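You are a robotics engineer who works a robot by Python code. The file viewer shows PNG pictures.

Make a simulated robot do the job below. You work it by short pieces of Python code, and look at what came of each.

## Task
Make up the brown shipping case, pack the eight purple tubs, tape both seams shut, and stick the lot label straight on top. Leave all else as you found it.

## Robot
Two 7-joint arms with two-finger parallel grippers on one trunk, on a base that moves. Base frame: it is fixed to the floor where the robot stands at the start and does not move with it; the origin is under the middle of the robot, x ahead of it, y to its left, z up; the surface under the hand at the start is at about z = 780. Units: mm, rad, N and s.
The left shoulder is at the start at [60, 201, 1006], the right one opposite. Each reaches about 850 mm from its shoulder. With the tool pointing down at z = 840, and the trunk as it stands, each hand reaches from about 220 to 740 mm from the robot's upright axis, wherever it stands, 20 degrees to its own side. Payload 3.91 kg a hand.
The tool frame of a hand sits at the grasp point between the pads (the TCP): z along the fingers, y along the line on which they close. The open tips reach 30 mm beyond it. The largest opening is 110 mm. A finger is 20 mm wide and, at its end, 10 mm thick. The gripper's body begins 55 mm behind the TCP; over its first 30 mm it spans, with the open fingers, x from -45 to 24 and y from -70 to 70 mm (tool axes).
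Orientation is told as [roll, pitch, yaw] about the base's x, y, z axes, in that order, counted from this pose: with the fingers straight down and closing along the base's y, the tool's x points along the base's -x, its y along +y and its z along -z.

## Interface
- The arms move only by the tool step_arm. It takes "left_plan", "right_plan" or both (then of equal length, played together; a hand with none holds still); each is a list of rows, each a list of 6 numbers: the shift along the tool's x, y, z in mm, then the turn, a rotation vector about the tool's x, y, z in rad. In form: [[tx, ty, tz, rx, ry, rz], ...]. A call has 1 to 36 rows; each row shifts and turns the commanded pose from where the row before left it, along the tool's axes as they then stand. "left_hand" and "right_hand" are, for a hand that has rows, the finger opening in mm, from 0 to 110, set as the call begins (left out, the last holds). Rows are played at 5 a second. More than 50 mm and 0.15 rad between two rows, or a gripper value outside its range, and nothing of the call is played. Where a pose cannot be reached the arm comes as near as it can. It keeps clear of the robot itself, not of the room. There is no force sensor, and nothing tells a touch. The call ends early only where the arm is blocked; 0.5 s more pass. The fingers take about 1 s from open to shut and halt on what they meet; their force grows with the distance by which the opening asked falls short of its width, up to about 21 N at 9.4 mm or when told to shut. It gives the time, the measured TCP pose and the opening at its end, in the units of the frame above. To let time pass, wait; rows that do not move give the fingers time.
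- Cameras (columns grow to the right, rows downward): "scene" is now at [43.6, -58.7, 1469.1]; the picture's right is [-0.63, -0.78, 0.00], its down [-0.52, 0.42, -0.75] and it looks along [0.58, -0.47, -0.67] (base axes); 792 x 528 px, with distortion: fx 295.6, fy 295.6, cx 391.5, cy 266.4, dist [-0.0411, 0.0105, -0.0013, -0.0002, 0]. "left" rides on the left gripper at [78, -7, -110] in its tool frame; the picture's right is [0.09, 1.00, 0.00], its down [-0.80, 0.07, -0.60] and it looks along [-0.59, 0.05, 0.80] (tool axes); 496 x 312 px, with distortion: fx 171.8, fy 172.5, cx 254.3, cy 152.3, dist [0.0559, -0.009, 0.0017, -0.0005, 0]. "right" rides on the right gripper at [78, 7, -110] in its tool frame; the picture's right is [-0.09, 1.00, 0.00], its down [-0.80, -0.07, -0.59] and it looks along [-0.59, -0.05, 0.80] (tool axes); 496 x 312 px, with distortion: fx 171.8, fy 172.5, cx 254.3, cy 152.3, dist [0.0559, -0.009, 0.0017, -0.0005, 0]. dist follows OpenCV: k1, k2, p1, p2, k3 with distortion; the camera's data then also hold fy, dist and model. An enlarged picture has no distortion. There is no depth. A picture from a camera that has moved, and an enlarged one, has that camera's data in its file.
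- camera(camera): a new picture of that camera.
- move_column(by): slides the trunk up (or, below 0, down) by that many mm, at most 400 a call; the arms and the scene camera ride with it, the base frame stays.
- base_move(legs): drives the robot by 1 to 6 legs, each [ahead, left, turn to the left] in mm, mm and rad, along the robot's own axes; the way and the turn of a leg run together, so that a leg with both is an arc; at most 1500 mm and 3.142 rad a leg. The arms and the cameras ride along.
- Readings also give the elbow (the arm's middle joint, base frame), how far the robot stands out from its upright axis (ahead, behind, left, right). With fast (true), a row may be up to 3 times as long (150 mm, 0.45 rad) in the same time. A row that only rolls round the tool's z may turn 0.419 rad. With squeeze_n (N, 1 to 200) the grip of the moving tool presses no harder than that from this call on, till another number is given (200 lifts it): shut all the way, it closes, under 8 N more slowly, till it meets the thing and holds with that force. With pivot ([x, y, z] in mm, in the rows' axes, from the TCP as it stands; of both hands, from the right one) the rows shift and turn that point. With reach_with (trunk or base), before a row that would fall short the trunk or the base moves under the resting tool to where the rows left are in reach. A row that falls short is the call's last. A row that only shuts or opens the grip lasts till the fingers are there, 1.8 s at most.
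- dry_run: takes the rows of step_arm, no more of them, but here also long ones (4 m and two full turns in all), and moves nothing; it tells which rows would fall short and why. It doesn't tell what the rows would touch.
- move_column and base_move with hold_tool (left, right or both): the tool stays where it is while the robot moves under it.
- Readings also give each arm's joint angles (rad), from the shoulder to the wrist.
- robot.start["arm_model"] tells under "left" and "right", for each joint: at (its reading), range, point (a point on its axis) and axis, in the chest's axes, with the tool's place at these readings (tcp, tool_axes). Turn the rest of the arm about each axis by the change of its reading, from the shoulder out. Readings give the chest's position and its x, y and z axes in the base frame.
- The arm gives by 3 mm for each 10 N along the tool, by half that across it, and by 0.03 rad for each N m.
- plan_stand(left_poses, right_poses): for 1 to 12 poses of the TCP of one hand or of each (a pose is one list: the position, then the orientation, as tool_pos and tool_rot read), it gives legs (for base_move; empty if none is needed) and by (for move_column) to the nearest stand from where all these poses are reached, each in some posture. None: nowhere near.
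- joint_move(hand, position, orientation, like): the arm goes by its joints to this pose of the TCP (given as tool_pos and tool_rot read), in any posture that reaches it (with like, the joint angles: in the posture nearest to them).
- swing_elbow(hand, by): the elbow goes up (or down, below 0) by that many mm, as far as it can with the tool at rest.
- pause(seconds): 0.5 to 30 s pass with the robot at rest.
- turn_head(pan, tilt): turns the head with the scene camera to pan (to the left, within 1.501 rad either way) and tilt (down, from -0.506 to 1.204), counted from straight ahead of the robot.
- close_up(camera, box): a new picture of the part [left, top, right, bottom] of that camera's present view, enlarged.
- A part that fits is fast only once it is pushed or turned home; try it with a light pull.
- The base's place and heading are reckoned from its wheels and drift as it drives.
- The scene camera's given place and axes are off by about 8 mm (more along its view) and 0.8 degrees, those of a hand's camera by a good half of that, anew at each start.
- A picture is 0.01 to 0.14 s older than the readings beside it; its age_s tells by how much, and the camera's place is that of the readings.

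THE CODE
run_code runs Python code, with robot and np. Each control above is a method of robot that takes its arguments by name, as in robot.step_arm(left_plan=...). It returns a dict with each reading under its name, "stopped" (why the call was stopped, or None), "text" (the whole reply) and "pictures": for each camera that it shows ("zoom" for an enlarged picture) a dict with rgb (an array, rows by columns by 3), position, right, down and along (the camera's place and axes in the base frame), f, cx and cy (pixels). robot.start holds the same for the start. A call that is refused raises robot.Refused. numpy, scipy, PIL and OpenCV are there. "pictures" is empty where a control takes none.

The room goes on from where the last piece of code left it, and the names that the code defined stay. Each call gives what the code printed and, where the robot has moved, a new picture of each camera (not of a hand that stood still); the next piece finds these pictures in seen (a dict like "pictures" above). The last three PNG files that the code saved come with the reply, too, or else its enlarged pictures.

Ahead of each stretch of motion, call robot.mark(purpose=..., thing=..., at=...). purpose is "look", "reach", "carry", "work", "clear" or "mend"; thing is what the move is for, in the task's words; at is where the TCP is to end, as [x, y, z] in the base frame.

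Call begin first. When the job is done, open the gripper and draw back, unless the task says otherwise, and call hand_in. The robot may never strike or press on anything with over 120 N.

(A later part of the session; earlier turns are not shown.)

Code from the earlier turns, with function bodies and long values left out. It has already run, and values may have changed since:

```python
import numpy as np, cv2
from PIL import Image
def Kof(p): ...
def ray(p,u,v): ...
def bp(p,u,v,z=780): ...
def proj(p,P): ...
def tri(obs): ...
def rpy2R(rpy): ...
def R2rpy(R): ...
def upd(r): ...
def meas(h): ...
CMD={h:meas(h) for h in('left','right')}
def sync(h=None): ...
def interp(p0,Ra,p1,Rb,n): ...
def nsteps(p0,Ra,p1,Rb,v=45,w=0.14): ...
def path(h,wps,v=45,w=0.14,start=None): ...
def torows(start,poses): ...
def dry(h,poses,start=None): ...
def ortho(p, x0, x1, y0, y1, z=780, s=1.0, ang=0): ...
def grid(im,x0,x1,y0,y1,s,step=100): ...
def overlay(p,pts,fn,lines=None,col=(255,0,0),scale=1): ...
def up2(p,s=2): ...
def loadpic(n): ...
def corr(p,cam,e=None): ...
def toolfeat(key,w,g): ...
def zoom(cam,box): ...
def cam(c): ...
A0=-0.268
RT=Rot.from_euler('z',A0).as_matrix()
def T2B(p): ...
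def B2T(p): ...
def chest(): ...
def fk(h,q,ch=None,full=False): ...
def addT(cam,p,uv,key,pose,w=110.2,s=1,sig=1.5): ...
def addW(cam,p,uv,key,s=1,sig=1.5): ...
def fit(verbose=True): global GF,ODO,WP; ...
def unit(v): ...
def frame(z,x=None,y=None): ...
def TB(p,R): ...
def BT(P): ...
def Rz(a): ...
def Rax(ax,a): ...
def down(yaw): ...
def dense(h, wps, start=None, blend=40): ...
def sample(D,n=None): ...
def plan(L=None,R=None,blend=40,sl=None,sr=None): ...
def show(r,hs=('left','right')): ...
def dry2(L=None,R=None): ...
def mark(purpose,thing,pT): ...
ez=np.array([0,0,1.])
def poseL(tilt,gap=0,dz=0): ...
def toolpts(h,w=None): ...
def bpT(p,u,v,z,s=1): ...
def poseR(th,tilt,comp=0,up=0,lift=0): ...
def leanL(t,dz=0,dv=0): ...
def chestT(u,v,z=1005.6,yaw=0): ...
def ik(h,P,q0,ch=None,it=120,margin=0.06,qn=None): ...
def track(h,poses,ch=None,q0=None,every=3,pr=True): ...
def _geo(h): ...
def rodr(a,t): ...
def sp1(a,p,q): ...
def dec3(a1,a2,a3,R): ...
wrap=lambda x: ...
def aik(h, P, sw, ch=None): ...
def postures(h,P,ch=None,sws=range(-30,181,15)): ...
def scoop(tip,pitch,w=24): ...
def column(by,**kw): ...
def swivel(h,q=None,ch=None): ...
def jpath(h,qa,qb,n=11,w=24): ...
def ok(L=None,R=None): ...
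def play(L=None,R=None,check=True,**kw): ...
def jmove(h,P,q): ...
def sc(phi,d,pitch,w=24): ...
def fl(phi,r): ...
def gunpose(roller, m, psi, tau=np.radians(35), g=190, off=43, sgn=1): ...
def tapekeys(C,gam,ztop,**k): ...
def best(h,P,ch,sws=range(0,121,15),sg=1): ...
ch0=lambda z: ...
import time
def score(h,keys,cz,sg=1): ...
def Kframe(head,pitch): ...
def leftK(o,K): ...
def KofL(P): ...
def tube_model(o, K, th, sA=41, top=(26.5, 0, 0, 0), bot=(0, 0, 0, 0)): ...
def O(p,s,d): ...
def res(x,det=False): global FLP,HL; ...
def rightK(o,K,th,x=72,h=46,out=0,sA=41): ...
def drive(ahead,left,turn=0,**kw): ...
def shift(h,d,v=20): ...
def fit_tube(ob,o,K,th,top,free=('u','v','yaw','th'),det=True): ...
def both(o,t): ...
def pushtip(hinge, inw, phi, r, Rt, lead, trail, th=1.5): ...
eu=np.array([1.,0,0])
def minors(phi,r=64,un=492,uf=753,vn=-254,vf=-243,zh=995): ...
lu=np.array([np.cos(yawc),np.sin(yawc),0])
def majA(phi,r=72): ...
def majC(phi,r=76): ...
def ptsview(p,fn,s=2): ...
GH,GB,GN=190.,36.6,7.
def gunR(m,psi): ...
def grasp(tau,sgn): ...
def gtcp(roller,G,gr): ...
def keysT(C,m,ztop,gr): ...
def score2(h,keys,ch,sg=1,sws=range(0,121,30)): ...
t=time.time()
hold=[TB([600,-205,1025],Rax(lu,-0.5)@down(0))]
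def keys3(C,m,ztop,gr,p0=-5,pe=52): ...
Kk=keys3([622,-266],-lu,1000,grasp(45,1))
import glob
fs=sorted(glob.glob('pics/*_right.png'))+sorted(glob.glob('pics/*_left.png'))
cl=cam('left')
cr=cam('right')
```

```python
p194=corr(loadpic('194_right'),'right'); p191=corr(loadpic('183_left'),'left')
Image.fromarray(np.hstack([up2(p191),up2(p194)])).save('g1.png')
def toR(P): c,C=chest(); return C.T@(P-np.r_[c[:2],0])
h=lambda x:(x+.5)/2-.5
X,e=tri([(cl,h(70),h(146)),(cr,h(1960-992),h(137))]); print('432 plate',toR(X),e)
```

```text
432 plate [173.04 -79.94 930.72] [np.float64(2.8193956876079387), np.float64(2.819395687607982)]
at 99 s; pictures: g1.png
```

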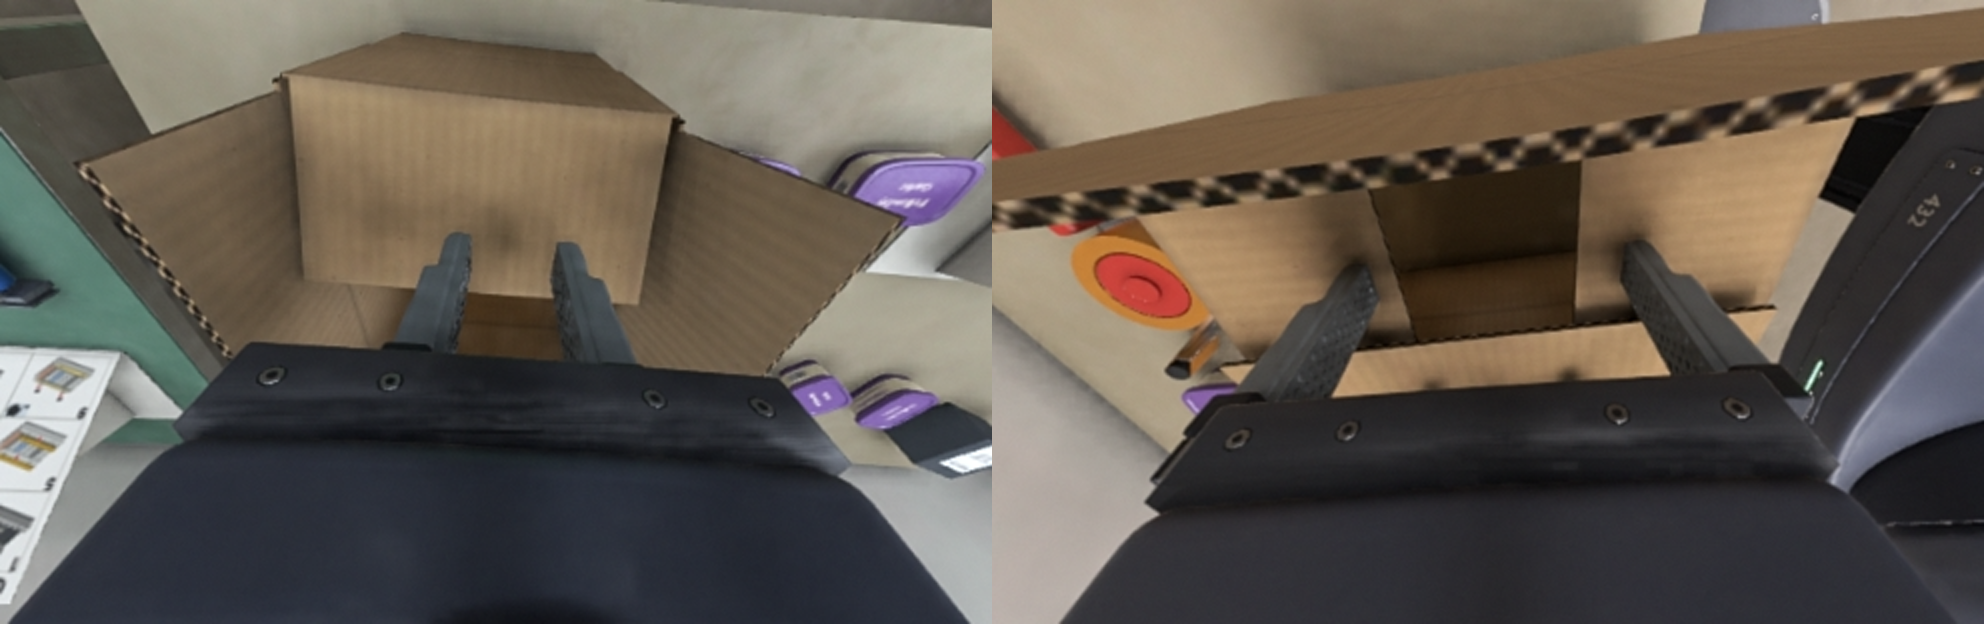

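```python
for cu,cv,hd in((675,-266,0),(675,-266,15),(675,-310,0),(675,-310,15)):
    m=-Rz(np.radians(hd))@eu
    Kk=keys3([cu,cv],m,1000,grasp(42,1)); rr=[]
    for ub in(250,290):
      for vb in(-200,-150,-100,-50,0,50):
        for yw in(-0.25,0,0.2,0.35):
            ch=chestT(ub,vb,1140,yw); a=score2('right',[Kk[i] for i in(0,6,5,4,7)],ch,sws=range(0,121,20))
            if a>0: rr.append((round(float(a),2),ub,vb,yw))
    print(cu,cv,hd,sorted(rr,reverse=True)[:10])
G0=np.stack([[-0.179,0.984,0],[-0.984,-0.179,0],[0,0,1.]],1); ROL0=np.array([1006,-104,808.5])
for sgn in(1,-1):
  P=TB(*gtcp(ROL0,G0,grasp(42,sgn))); print(sgn,BT(P)[0],BT(P)[1][:,0])
  for st in((290,-200,1140,.35),(290,-200,1100,.35),(290,-150,1120,.45)): print(st); postures('right',P,chestT(*st),sws=(0,30,60))
```

```text
code20:5: RuntimeWarning: invalid value encountered in divide
  def unit(v): v=np.array(v,float); return v/np.linalg.norm(v)
675 -266 0 [(0.32, 290, 0, 0.2), (0.31, 290, 0, 0.35), (0.29, 250, 0, 0.35), (0.25, 290, 50, 0.35), (0.25, 250, 0, 0.2), (0.24, 290, 0, 0), (0.23, 290, 50, 0.2), (0.2, 250, -50, 0.35), (0.17, 290, -50, 0.2), (0.14, 290, 50, 0)]
675 -266 15 [(0.32, 290, -50, 0.2), (0.3, 250, -100, 0.35), (0.28, 290, -100, 0.35), (0.28, 250, -50, 0.35), (0.26, 290, -50, 0.35), (0.25, 290, 0, 0.2), (0.25, 290, -50, 0), (0.24, 290, -100, 0.2), (0.24, 250, -100, 0.2), (0.22, 250, -50, 0.2)]
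675 -310 0 [(0.31, 290, -50, 0.35), (0.31, 250, -50, 0.35), (0.3, 290, -50, 0.2), (0.27, 290, 0, 0.35), (0.27, 250, -50, 0.2), (0.25, 290, 0, 0.2), (0.22, 290, -50, 0), (0.18, 250, -100, 0.35), (0.16, 290, 0, 0), (0.15, 290, -100, 0.2)]
675 -310 15 [(0.32, 290, -100, 0.2), (0.29, 250, -100, 0.35), (0.28, 250, -150, 0.35), (0.27, 290, -100, 0.35), (0.27, 290, -100, 0), (0.26, 290, -50, 0.2), (0.26, 290, -150, 0.35), (0.23, 290, -150, 0.2), (0.23, 250, -100, 0.2), (0.22, 250, -150, 0.2)]
1 [1004.   -297.51  815.5 ] [ 0.13 -0.73 -0.67]
(290, -200, 1140, 0.35)
  sw 0 [ 0.47  1.53 -0.31  0.32 -2.43 -1.42  1.07] mg 0.28 elb [ 748. -403. 1100.]
  sw 0 [ 0.47  1.53 -0.31  0.32  0.71  1.42 -2.07] mg 0.28 elb [ 748. -403. 1100.]
  sw 30 [ 0.55  1.53  0.21  0.32  0.18  1.39 -1.99] mg 0.28 elb [ 743. -429. 1094.]
  sw 60 [ 0.62  1.57  0.73  0.32  2.79 -1.4   1.24] mg 0.08 elb [ 736. -447. 1075.]
  sw 60 [ 0.62  1.57  0.73  0.32 -0.35  1.4  -1.9 ] mg 0.28 elb [ 736. -447. 1075.]
(290, -200, 1100, 0.35)
  sw 0 [ 0.43  1.41 -0.32  0.47 -2.43 -1.41  1.06] mg 0.43 elb [ 750. -403. 1105.]
  sw 0 [ 0.43  1.41 -0.32  0.47  0.71  1.41 -2.08] mg 0.43 elb [ 750. -403. 1105.]
  sw 30 [ 0.54  1.4   0.21  0.47  0.18  1.36 -1.97] mg 0.43 elb [ 744. -441. 1095.]
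  sw 60 [ 0.65  1.46  0.74  0.47  2.79 -1.37  1.3 ] mg 0.08 elb [ 735. -468. 1068.]
  sw 60 [ 0.65  1.46  0.74  0.47 -0.36  1.37 -1.84] mg 0.43 elb [ 735. -468. 1068.]
(290, -150, 1120, 0.45)
  sw 0 [ 0.63  1.37 -0.28  0.49 -2.47 -1.44  0.96] mg 0.40 elb [ 761. -375. 1117.]
  sw 0 [ 0.63  1.37 -0.28  0.49  0.67  1.44 -2.18] mg 0.45 elb [ 761. -375. 1117.]
  sw 30 [ 0.76  1.37  0.25  0.49  0.15  1.39 -2.06] mg 0.45 elb [ 750. -413. 1107.]
  sw 60 [ 0.86  1.43  0.78  0.49  2.76 -1.4   1.21] mg 0.10 elb [ 737. -440. 1079.]
  sw 60 [ 0.86  1.43  0.78  0.49 -0.38  1.4  -1.93] mg 0.45 elb [ 737. -440. 1079.]
-1 [1004.   -297.51  815.5 ] [-0.13  0.73  0.67]
(290, -200, 1140, 0.35)
  sw 0 [ 0.47  1.53 -0.31  0.32 -2.43 -1.42 -2.07] mg 0.28 elb [ 748. -403. 1100.]
  sw 0 [ 0.47  1.53 -0.31  0.32  0.71  1.42  1.07] mg 0.28 elb [ 748. -403. 1100.]
  sw 30 [0.55 1.53 0.21 0.32 0.18 1.39 1.15] mg 0.28 elb [ 743. -429. 1094.]
  sw 60 [ 0.62  1.57  0.73  0.32  2.79 -1.4  -1.9 ] mg 0.08 elb [ 736. -447. 1075.]
  sw 60 [ 0.62  1.57  0.73  0.32 -0.35  1.4   1.24] mg 0.28 elb [ 736. -447. 1075.]
(290, -200, 1100, 0.35)
  sw 0 [ 0.43  1.41 -0.32  0.47 -2.43 -1.41 -2.08] mg 0.43 elb [ 750. -403. 1105.]
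  sw 0 [ 0.43  1.41 -0.32  0.47  0.71  1.41  1.06] mg 0.43 elb [ 750. -403. 1105.]
  sw 30 [0.54 1.4  0.21 0.47 0.18 1.36 1.18] mg 0.43 elb [ 744. -441. 1095.]
  sw 60 [ 0.65  1.46  0.74  0.47  2.79 -1.37 -1.84] mg 0.08 elb [ 735. -468. 1068.]
  sw 60 [ 0.65  1.46  0.74  0.47 -0.36  1.37  1.3 ] mg 0.43 elb [ 735. -468. 1068.]
(290, -150, 1120, 0.45)
  sw 0 [ 0.63  1.37 -0.28  0.49 -2.47 -1.44 -2.18] mg 0.40 elb [ 761. -375. 1117.]
  sw 0 [ 0.63  1.37 -0.28  0.49  0.67  1.44  0.96] mg 0.45 elb [ 761. -375. 1117.]
  sw 30 [0.76 1.37 0.25 0.49 0.15 1.39 1.08] mg 0.45 elb [ 750. -413. 1107.]
  sw 60 [ 0.86  1.43  0.78  0.49  2.76 -1.4  -1.93] mg 0.10 elb [ 737. -440. 1079.]
  sw 60 [ 0.86  1.43  0.78  0.49 -0.38  1.4   1.21] mg 0.45 elb [ 737. -440. 1079.]
at 99 s; pictures: none, as the robot has not moved
```

```python
p199=corr(loadpic('199_right'),'right')
c,C=chest(); pts=[];ln=[]
for z in(500,650,780,880,980):
    n=len(pts); pts+=[[x,y,z] for x,y in((0,-100),(100,-100),(100,100),(0,100))]; ln+=[(n,n+1),(n+1,n+2),(n+2,n+3)]
pts=np.array(pts,float)@C.T+np.r_[c[:2],0]
uv=overlay(p199,pts,'g1.png',ln,scale=3); print((uv/3).round().tolist())
p187=corr(loadpic('187_left'),'left'); overlay(p187,pts,'g2.png',ln,scale=3)
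```

```text
[[409.0, -44.0], [369.0, -40.0], [337.0, 40.0], [365.0, 37.0], [436.0, -15.0], [390.0, -10.0], [348.0, 68.0], [379.0, 66.0], [469.0, 19.0], [414.0, 24.0], [360.0, 98.0], [394.0, 96.0], [502.0, 53.0], [439.0, 58.0], [370.0, 126.0], [409.0, 123.0], [548.0, 99.0], [473.0, 104.0], [384.0, 158.0], [426.0, 156.0]]
at 99 s; pictures: g1.png, g2.png
```

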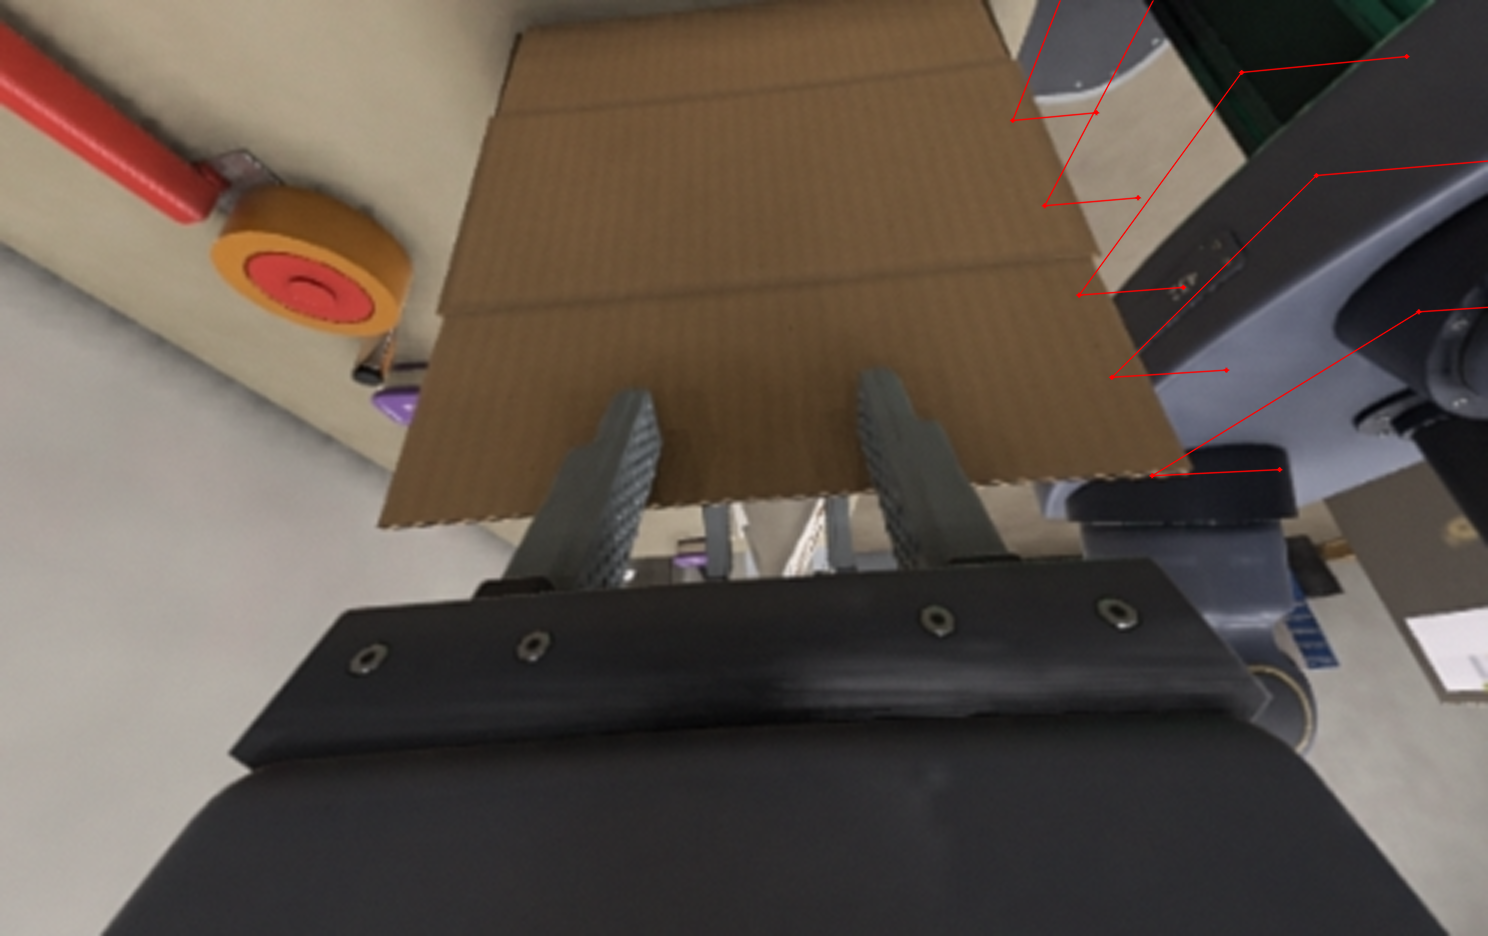

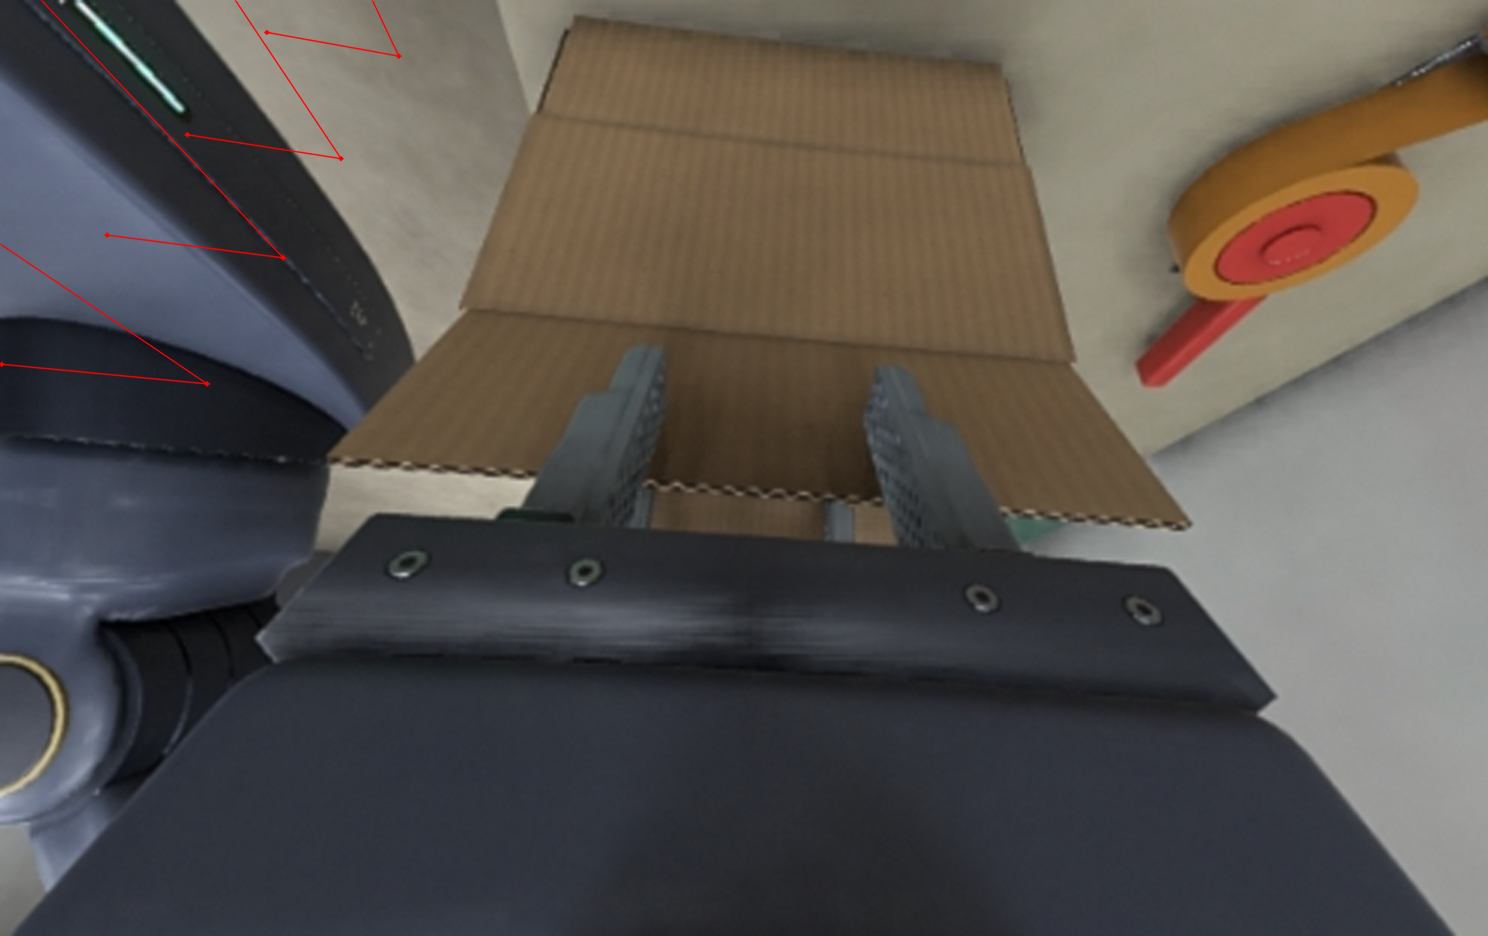

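```python
L,R=plan(L=[shift('left',[45,0,0.5],10)],R=[shift('right',[48,0,0.5],10)])
mark('carry','brown shipping case',BT(R[-1])[0])
r=play(L,R)
b=zoom('scene',[330,220,500,400]); Image.fromarray(b['rgb']).save('g1.png')
```

```text
left T [ 664.9 -221.5 1029.9] z [ 0.01 -0.47 -0.88] x [-0.03  0.88 -0.47] w 60.1 | err [-1.1 -2.   2.7] [-0.0, 0.004, -0.007] 
   q [-0.04, 0.752, 0.429, 1.709, -0.262, 0.681, -0.986] elb [ 493.   80. 1375.]
right T [ 674.3 -306.6 1031.3] z [-0.02  0.47 -0.88] x [ 0.04 -0.88 -0.47] w 59.5 | err [-3.   2.4  2. ] [0.004, 0.0, 0.0] 
   q [0.195, 0.616, 0.339, 1.719, -0.066, 0.841, -1.48] elb [ 452. -529. 1389.]
t 100.2 stopped None chest [ 201.61 -198.7  1140.2 ]
at 100 s; pictures: scene, right, left, g1.png
```

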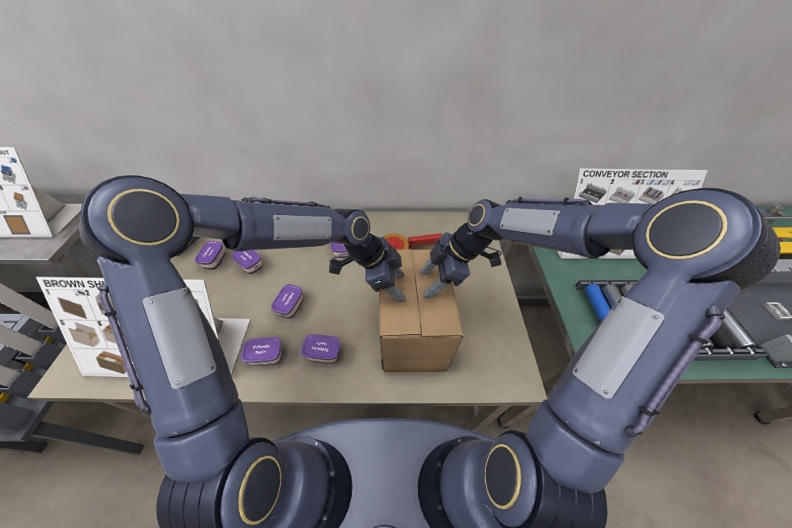

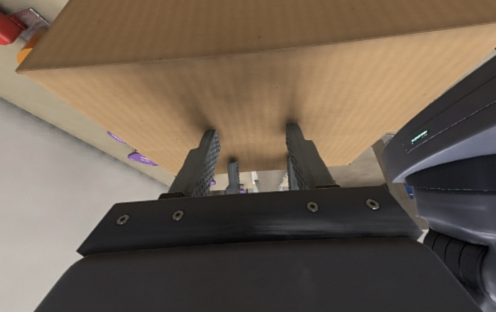

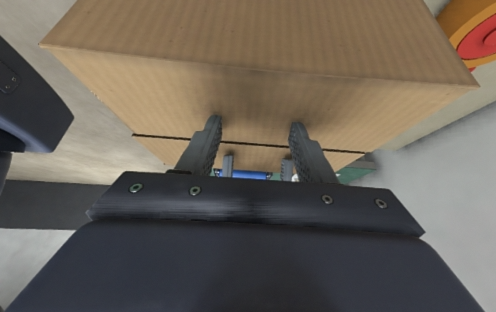

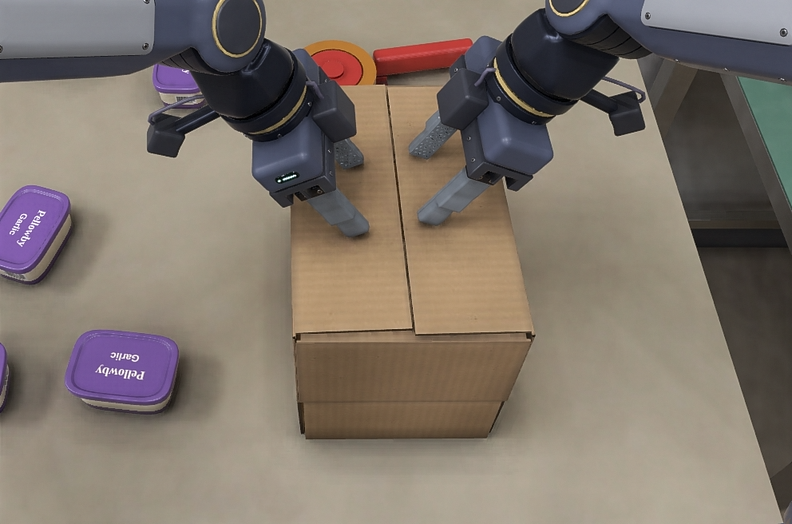

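```python
GH=194.; GR=grasp(42,1); pg,Rg=gtcp(ROL0,G0,GR)
L,R=plan(L=[shift('left',[0,6,28],18),shift('left',[0,25,62],30),([620,-200,1170],down(-0.35))],
         R=[shift('right',[0,-6,28],18),shift('right',[0,-25,62],30),([700,-560,1130],Rz(-0.35)@Rg)],blend=20)
mark('reach','tape gun',pg)
r=play(L,R,lw=60,rw=56)
def goto(u,v,yaw,**kw):
    c,C=chest(); c=B2T(c); y0=np.arctan2(C[1,0],C[0,0])-A0; d=yaw-y0
    s=1 if abs(d)<1e-3 else (d/2)/np.sin(d/2)
    x=Rz(-(y0+d/2))@np.array([u-c[0],v-c[1],0])*s
    return drive(x[0],x[1],d,**kw)
r=goto(292,-200,0.35)
r=upd(robot.turn_head(pan=-0.35,tilt=0.95))
```

```text
left T [ 622.8 -202.1 1169.1] z [-0.01  0.   -1.  ] x [-0.94  0.35  0.01] w 60.2 | err [ 2.8 -2.1 -0.9] [0.003, 0.005, -0.01] 
   q [-0.588, 0.539, 0.084, 1.492, -0.323, 1.351, 0.415] elb [ 403.   12. 1444.]
right T [ 698.9 -560.1 1129.9] z [ 0.11  0.66 -0.74] x [-0.13 -0.73 -0.67] w 56.6 | err [-1.1 -0.1 -0.1] [0.004, 0.004, 0.002] 
   q [0.707, 0.534, 0.335, 1.243, 0.223, 1.44, -1.869] elb [ 389. -606. 1376.]
t 103.7 stopped None chest [ 200.7  -199.16 1139.1 ]
left T [ 689.4  -59.2 1170.3] z [-0.01  0.   -1.  ] x [-1.    0.01  0.01] w 60.2 | err [ 0.9 -1.3  0.3] [0.002, 0.008, -0.01] 
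   q [-0.588, 0.538, 0.084, 1.494, -0.323, 1.351, 0.415] elb [ 414.   68. 1447.]
right T [ 884.8 -368.9 1128. ] z [-0.12  0.66 -0.74] x [ 0.13 -0.73 -0.67] w 56.6 | err [-1.7  0.1 -2. ] [0.0, 0.005, 0.0] 
   q [0.709, 0.534, 0.335, 1.244, 0.223, 1.44, -1.869] elb [ 606. -516. 1374.]
t 109.2 stopped None chest [ 294.05 -199.97 1138.3 ]
heading 0.34778612501384365
at 110 s; pictures: scene, right, left
```

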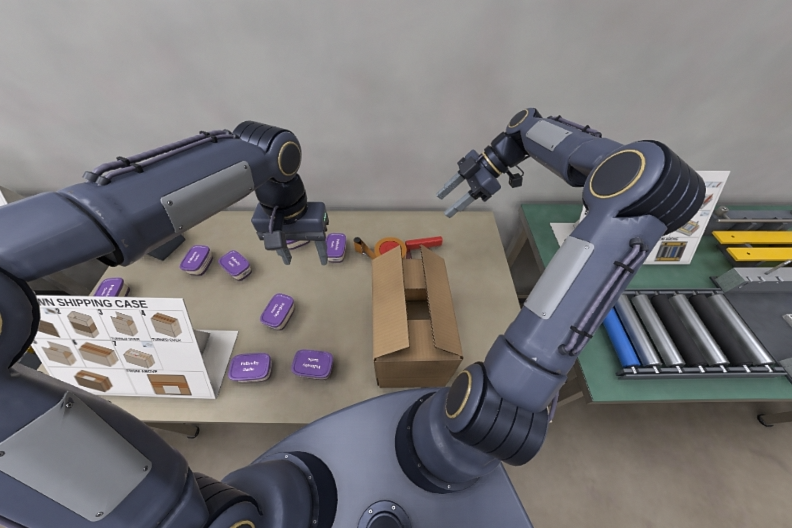

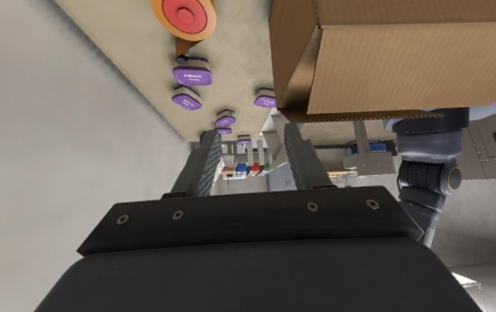

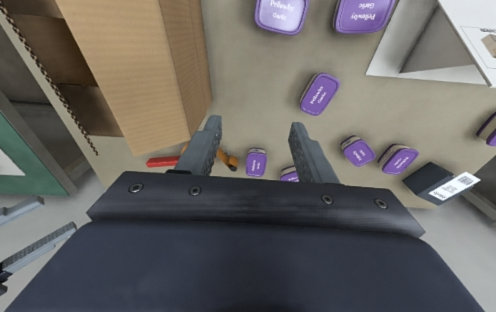

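```python
def gun_model(rol,G):
    pts=[];ln=[]
    def loop(q):
        n=len(pts); pts.extend(q); ln.extend([(n+i,n+(i+1)%len(q)) for i in range(len(q))])
    t=np.linspace(0,2*np.pi,25)[:-1]
    for n in(-25,25): loop([[12*np.cos(x),12*np.sin(x),n] for x in t[::2]])
    for n in(-24,24): loop([[-104.5+54*np.cos(x),62.7+54*np.sin(x),n] for x in t])
    loop([[-11.9,26.6,-25],[-11.9,26.6,25]])
    for n in(-14,14): loop([[-163,26.6,n],[-293,26.6,n],[-293,46.6,n],[-163,46.6,n]])
    return (np.array(rol)+np.array(pts)@G.T)@RT.T,ln
z=zoom('scene',[345,215,455,275]); pts,ln=gun_model(ROL0,G0); overlay(z,pts,'g1.png',ln,scale=1.8)
z2=zoom('right',[130,0,250,75]); overlay(z2,pts,'g2.png',ln,scale=2)
```

```text
at 110 s; pictures: g1.png, g2.png
```

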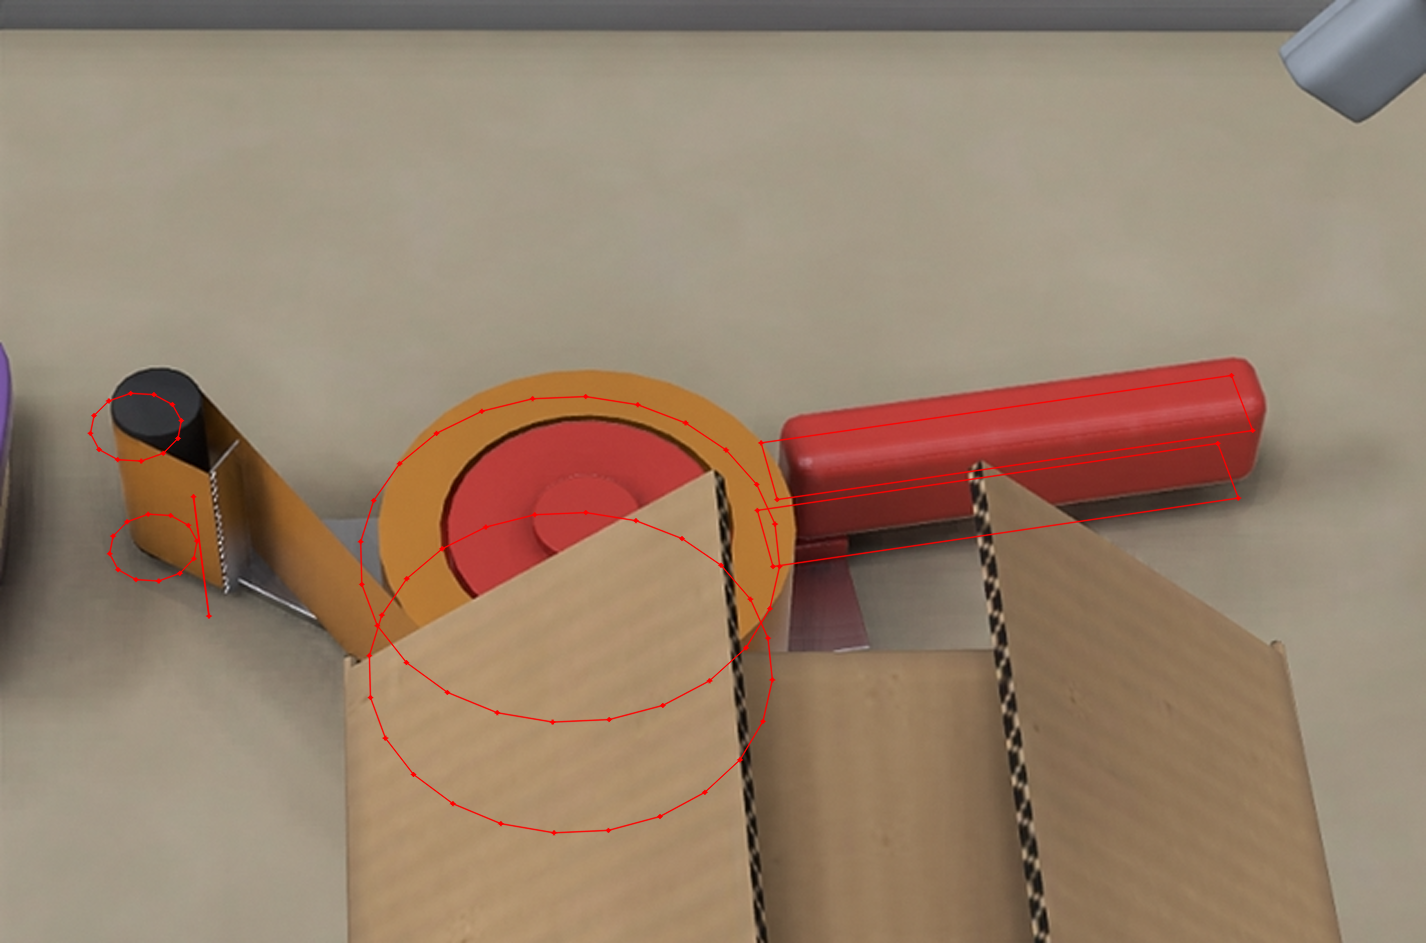

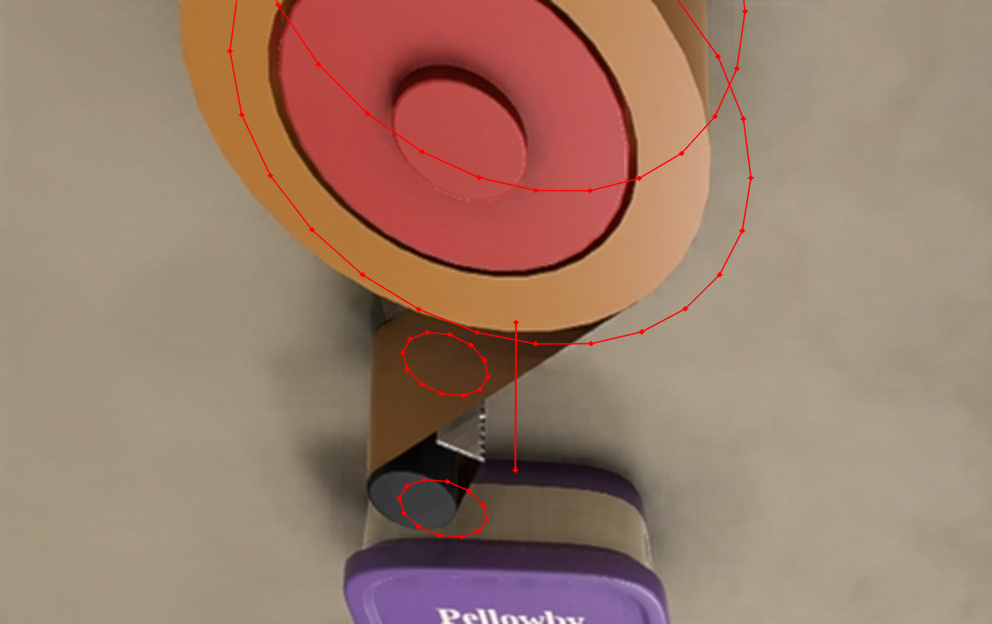

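```python
def T2(p,s,u,v): return (p,(u+.5)/s-.5,(v+.5)/s-.5)
for n,a_,b_ in(('roller',(157,401),(413,500)),('blade',(213,471),(484,461)),('knob',(587,518),(460,140))):
    X,e=tri([T2(z,1.8,*a_),T2(z2,2,*b_)]); print(n,B2T(X),np.round(e,1))
print(bpT(z,157,401,833.5,1.8),bpT(z,213,471,833.5,1.8),bpT(z,587,531,832.5,1.8))
print([bpT(z,*uv,822,1.8) for uv in((810,416),(1235,358),(815,470),(1250,411))])
print('table back edge',bpT(z,700,30,780,1.8))
ROL0=np.array([1014.5,-108.5,808.5]); pts,ln=gun_model(ROL0,G0); overlay(z,pts,'g1.png',ln,scale=1.8)
pg,Rg=gtcp(ROL0,G0,GR); postures('right',TB(pg,Rg),sws=(20,40)); print(pg)
try: ok(None,plan(R=[(pg-Rg[:,2]*70+[0,0,20],Rg),(pg,Rg)])[1])
except Exception as e: print(e)
```

```text
roller [1013.01 -109.47  835.4 ] [0.1 0.1]
blade [ 989.26 -125.38  835.02] [0. 0.]
knob [ 971.37 -222.71  836.61] [0. 0.]
[1014.87 -109.14  833.5 ] [ 990.5  -125.21  833.5 ] [ 970.48 -222.68  832.5 ]
[array([1018.68, -282.73,  822.  ]), array([1038.85, -398.92,  822.  ]), array([ 999.71, -283.28,  822.  ]), array([1019.76, -400.92,  822.  ])]
table back edge [1212.56 -258.77  780.  ]
  sw 20 [ 0.52  1.59  0.04  0.17 -2.79 -1.48  1.14] mg 0.07 elb [ 746. -416. 1075.]
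  sw 20 [ 0.52  1.59  0.04  0.17  0.35  1.48 -2.  ] mg 0.14 elb [ 746. -416. 1075.]
  sw 40 [ 0.55  1.59  0.38  0.17 -0.    1.47 -1.97] mg 0.14 elb [ 743. -424. 1070.]
[1013.21 -305.95  815.5 ]
at 110 s; pictures: scene, g1.png
```

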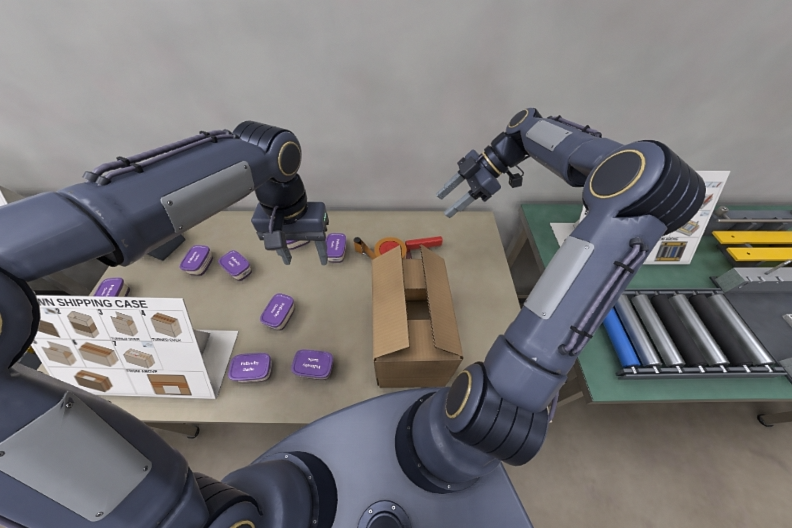

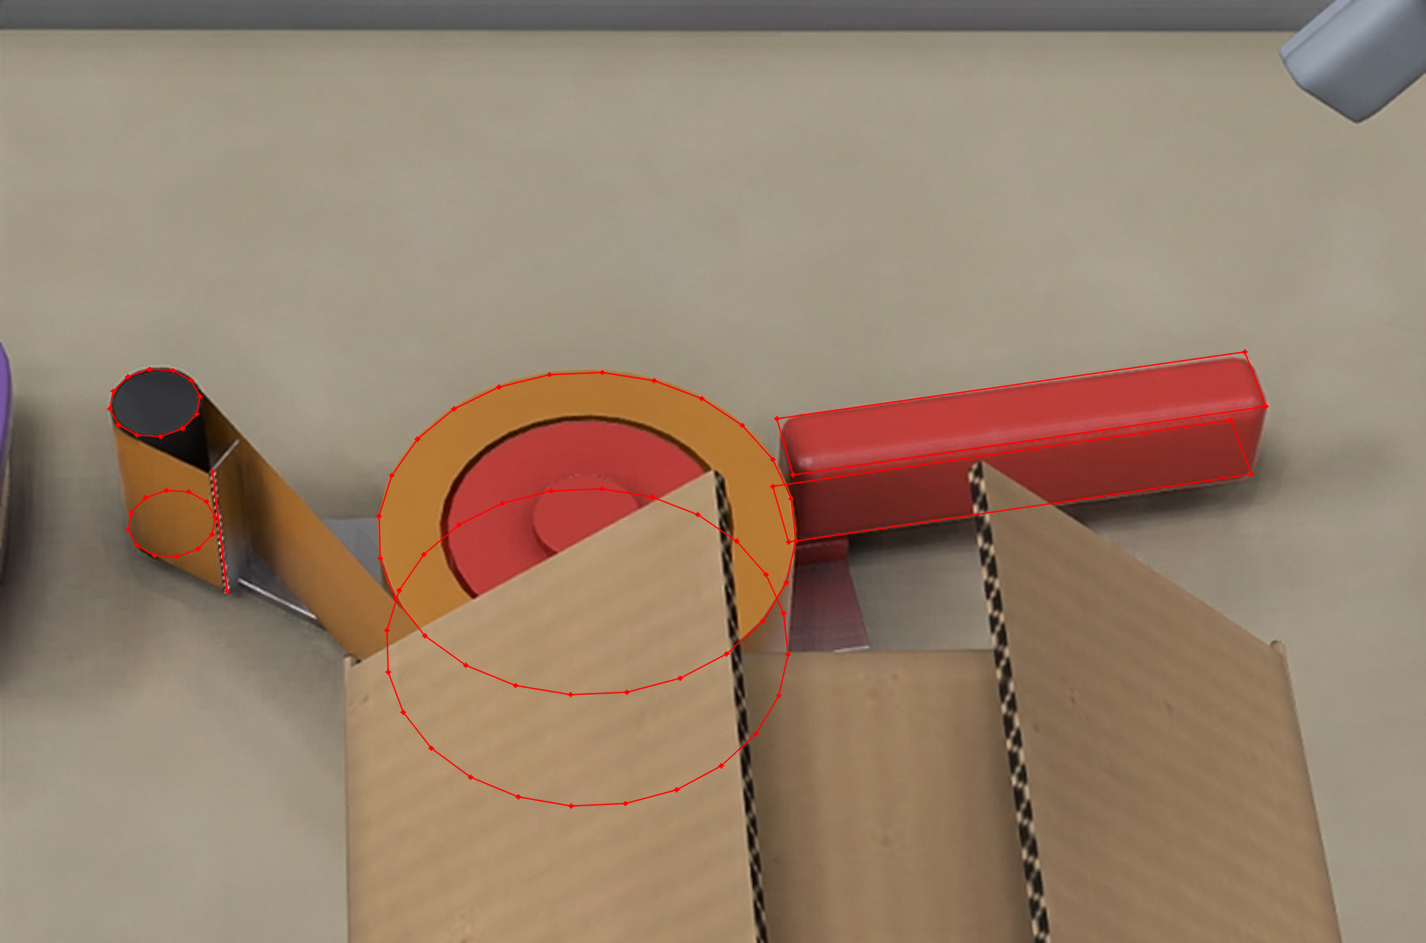

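```python
ROL0=np.array([1013.5,-109.3,809.3]); pg,Rg=gtcp(ROL0,G0,GR)
mark('reach','tape gun',pg)
r=column(-35)
_,R=plan(R=[(pg-Rg[:,2]*70+[-10,0,35],Rg),(pg-Rg[:,2]*42+[0,0,5],Rg,20)])
o=track('right',R,every=2)
r=play(None,R)
z=zoom('scene',[370,200,480,272]); pts,ln=gun_model(ROL0,G0); overlay(z,np.vstack([pts,toolpts('right')]),'g1.png',ln,scale=1.6)
z2=zoom('right',[140,20,360,200]); overlay(z2,pts,'g2.png',ln,scale=2)
```

```text
left T [ 689.7  -58.7 1134.9] z [-0.01  0.   -1.  ] x [-1.    0.01  0.01] w 60.2 | err [ 1.1 -0.9 -0.1] [0.001, 0.006, -0.011] 
   q [-0.586, 0.538, 0.087, 1.494, -0.325, 1.351, 0.417] elb [ 413.   70. 1412.]
right T [ 884.6 -368.1 1095.1] z [-0.12  0.66 -0.74] x [ 0.13 -0.73 -0.67] w 56.6 | err [-1.9  0.9  0.1] [0.0, 0.005, 0.0] 
   q [0.707, 0.534, 0.335, 1.243, 0.223, 1.44, -1.869] elb [ 610. -518. 1337.]
t 111.5 stopped None chest [ 293.09 -200.24 1105.8 ]
0 [ 0.69  0.66  0.32  1.15  0.2   1.41 -1.89] elb [ 640. -517. 1312.] wr [ 935. -501. 1211.] 
2 [ 0.65  0.9   0.3   0.94  0.16  1.39 -1.91] elb [ 690. -507. 1248.] wr [ 982. -495. 1138.] 
4 [ 0.6   1.2   0.28  0.56  0.13  1.48 -1.93] elb [ 732. -478. 1159.] wr [1029. -488. 1064.] 
6 [ 0.58  1.34  0.27  0.39  0.12  1.5  -1.95] elb [ 742. -459. 1115.] wr [1039. -476. 1023.] 
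7 [ 0.57  1.4   0.27  0.32  0.12  1.51 -1.95] elb [ 744. -450. 1097.] wr [1042. -469. 1005.] 
right T [1013.1 -333.3  850.7] z [-0.13  0.66 -0.74] x [ 0.13 -0.73 -0.67] w 56.6 | err [-4.1  1.1 -1.8] [0.002, 0.006, 0.005] 
   q [0.585, 1.356, 0.274, 0.429, 0.115, 1.454, -1.955] elb [ 742. -458. 1111.]
t 113.6 stopped None chest [ 294.33 -200.62 1106.2 ]
at 114 s; pictures: scene, right, left, g1.png, g2.png
```

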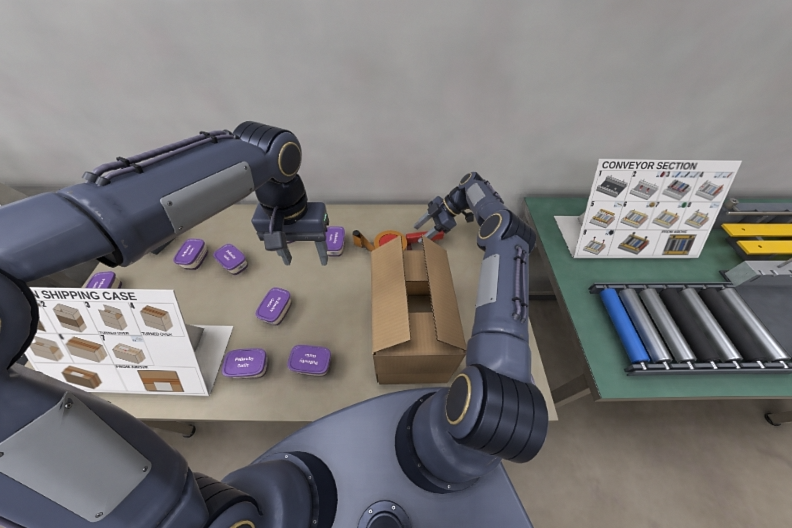

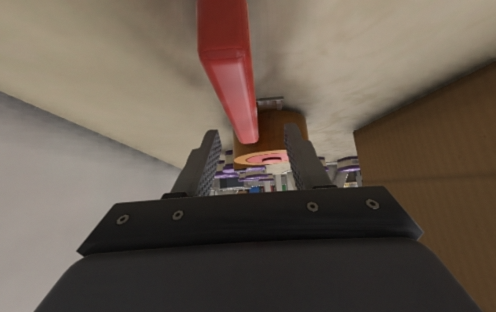

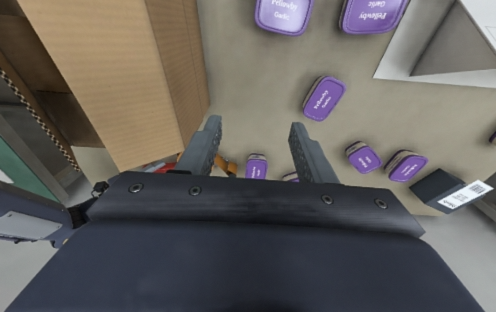

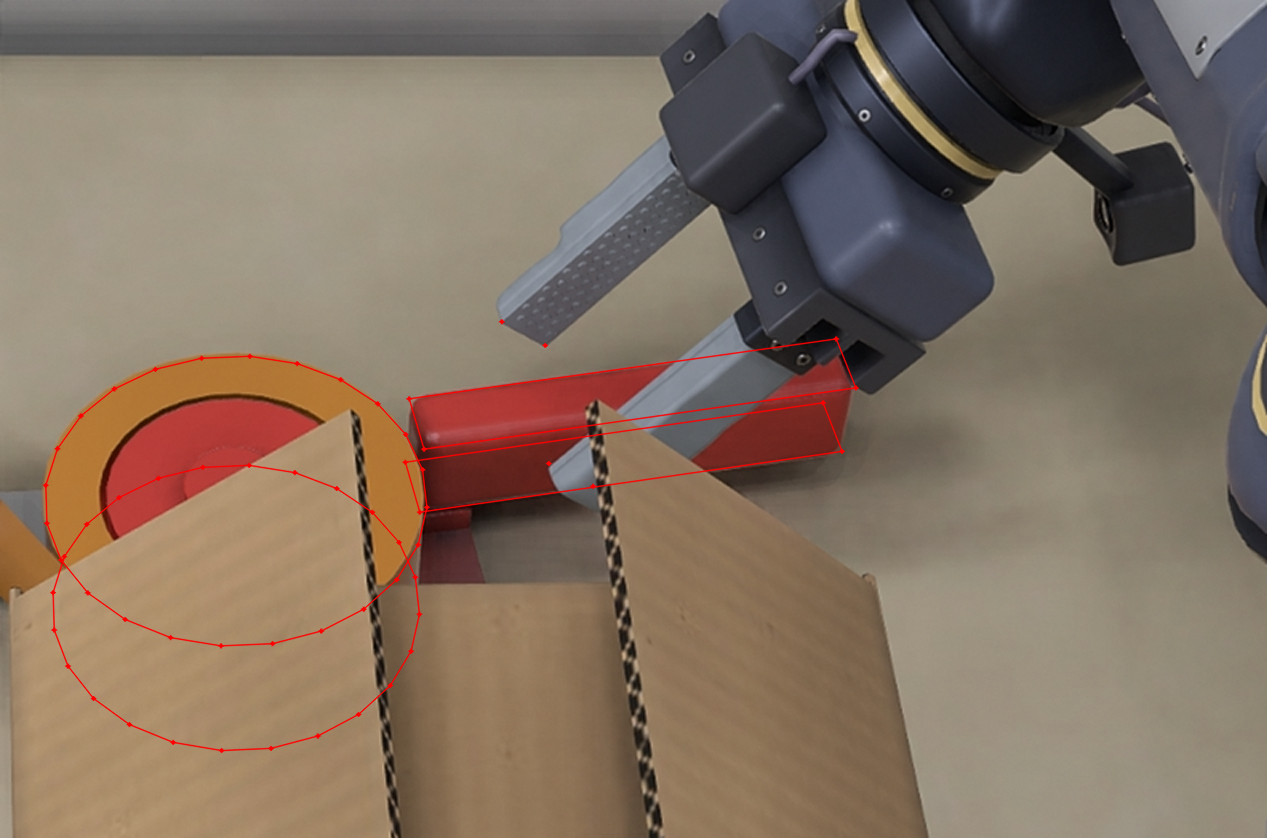

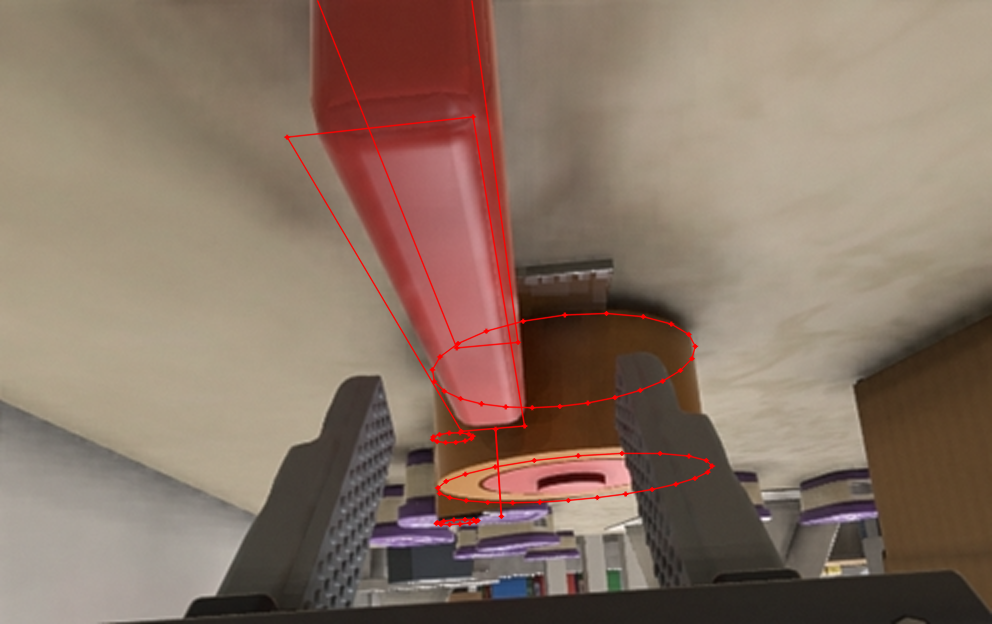

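```python
CMD['right']=(CMD['right'][0]+T2B([-3,0.8,-0.8]),CMD['right'][1])
_,R=plan(R=[(pg-Rg[:,2]*12+[-0.5,0,1],Rg,15),(pg+[-0.5,0,0],Rg,7)],blend=5)
r=play(None,R,quiet=True)
r=play(None,[CMD['right']],rw=0)
z=zoom('scene',[345,200,475,280]); pts,ln=gun_model(ROL0,G0); overlay(z,np.vstack([pts,toolpts('right')]),'g1.png',ln,scale=1.6)
z2=zoom('right',[140,20,360,200]); overlay(z2,pts,'g2.png',ln,scale=2)
```

```text
right T [1011.8 -307.1  816.6] z [-0.12  0.66 -0.74] x [ 0.13 -0.73 -0.67] w 21.8 | err [ 0.  -0.4  0.3] [0.003, 0.004, 0.001] 
   q [0.559, 1.436, 0.276, 0.396, 0.113, 1.403, -1.958] elb [ 744. -445. 1088.]
t 116.2 stopped None chest [ 293.99 -200.51 1106.2 ]
at 116 s; pictures: scene, right, g1.png, g2.png
```

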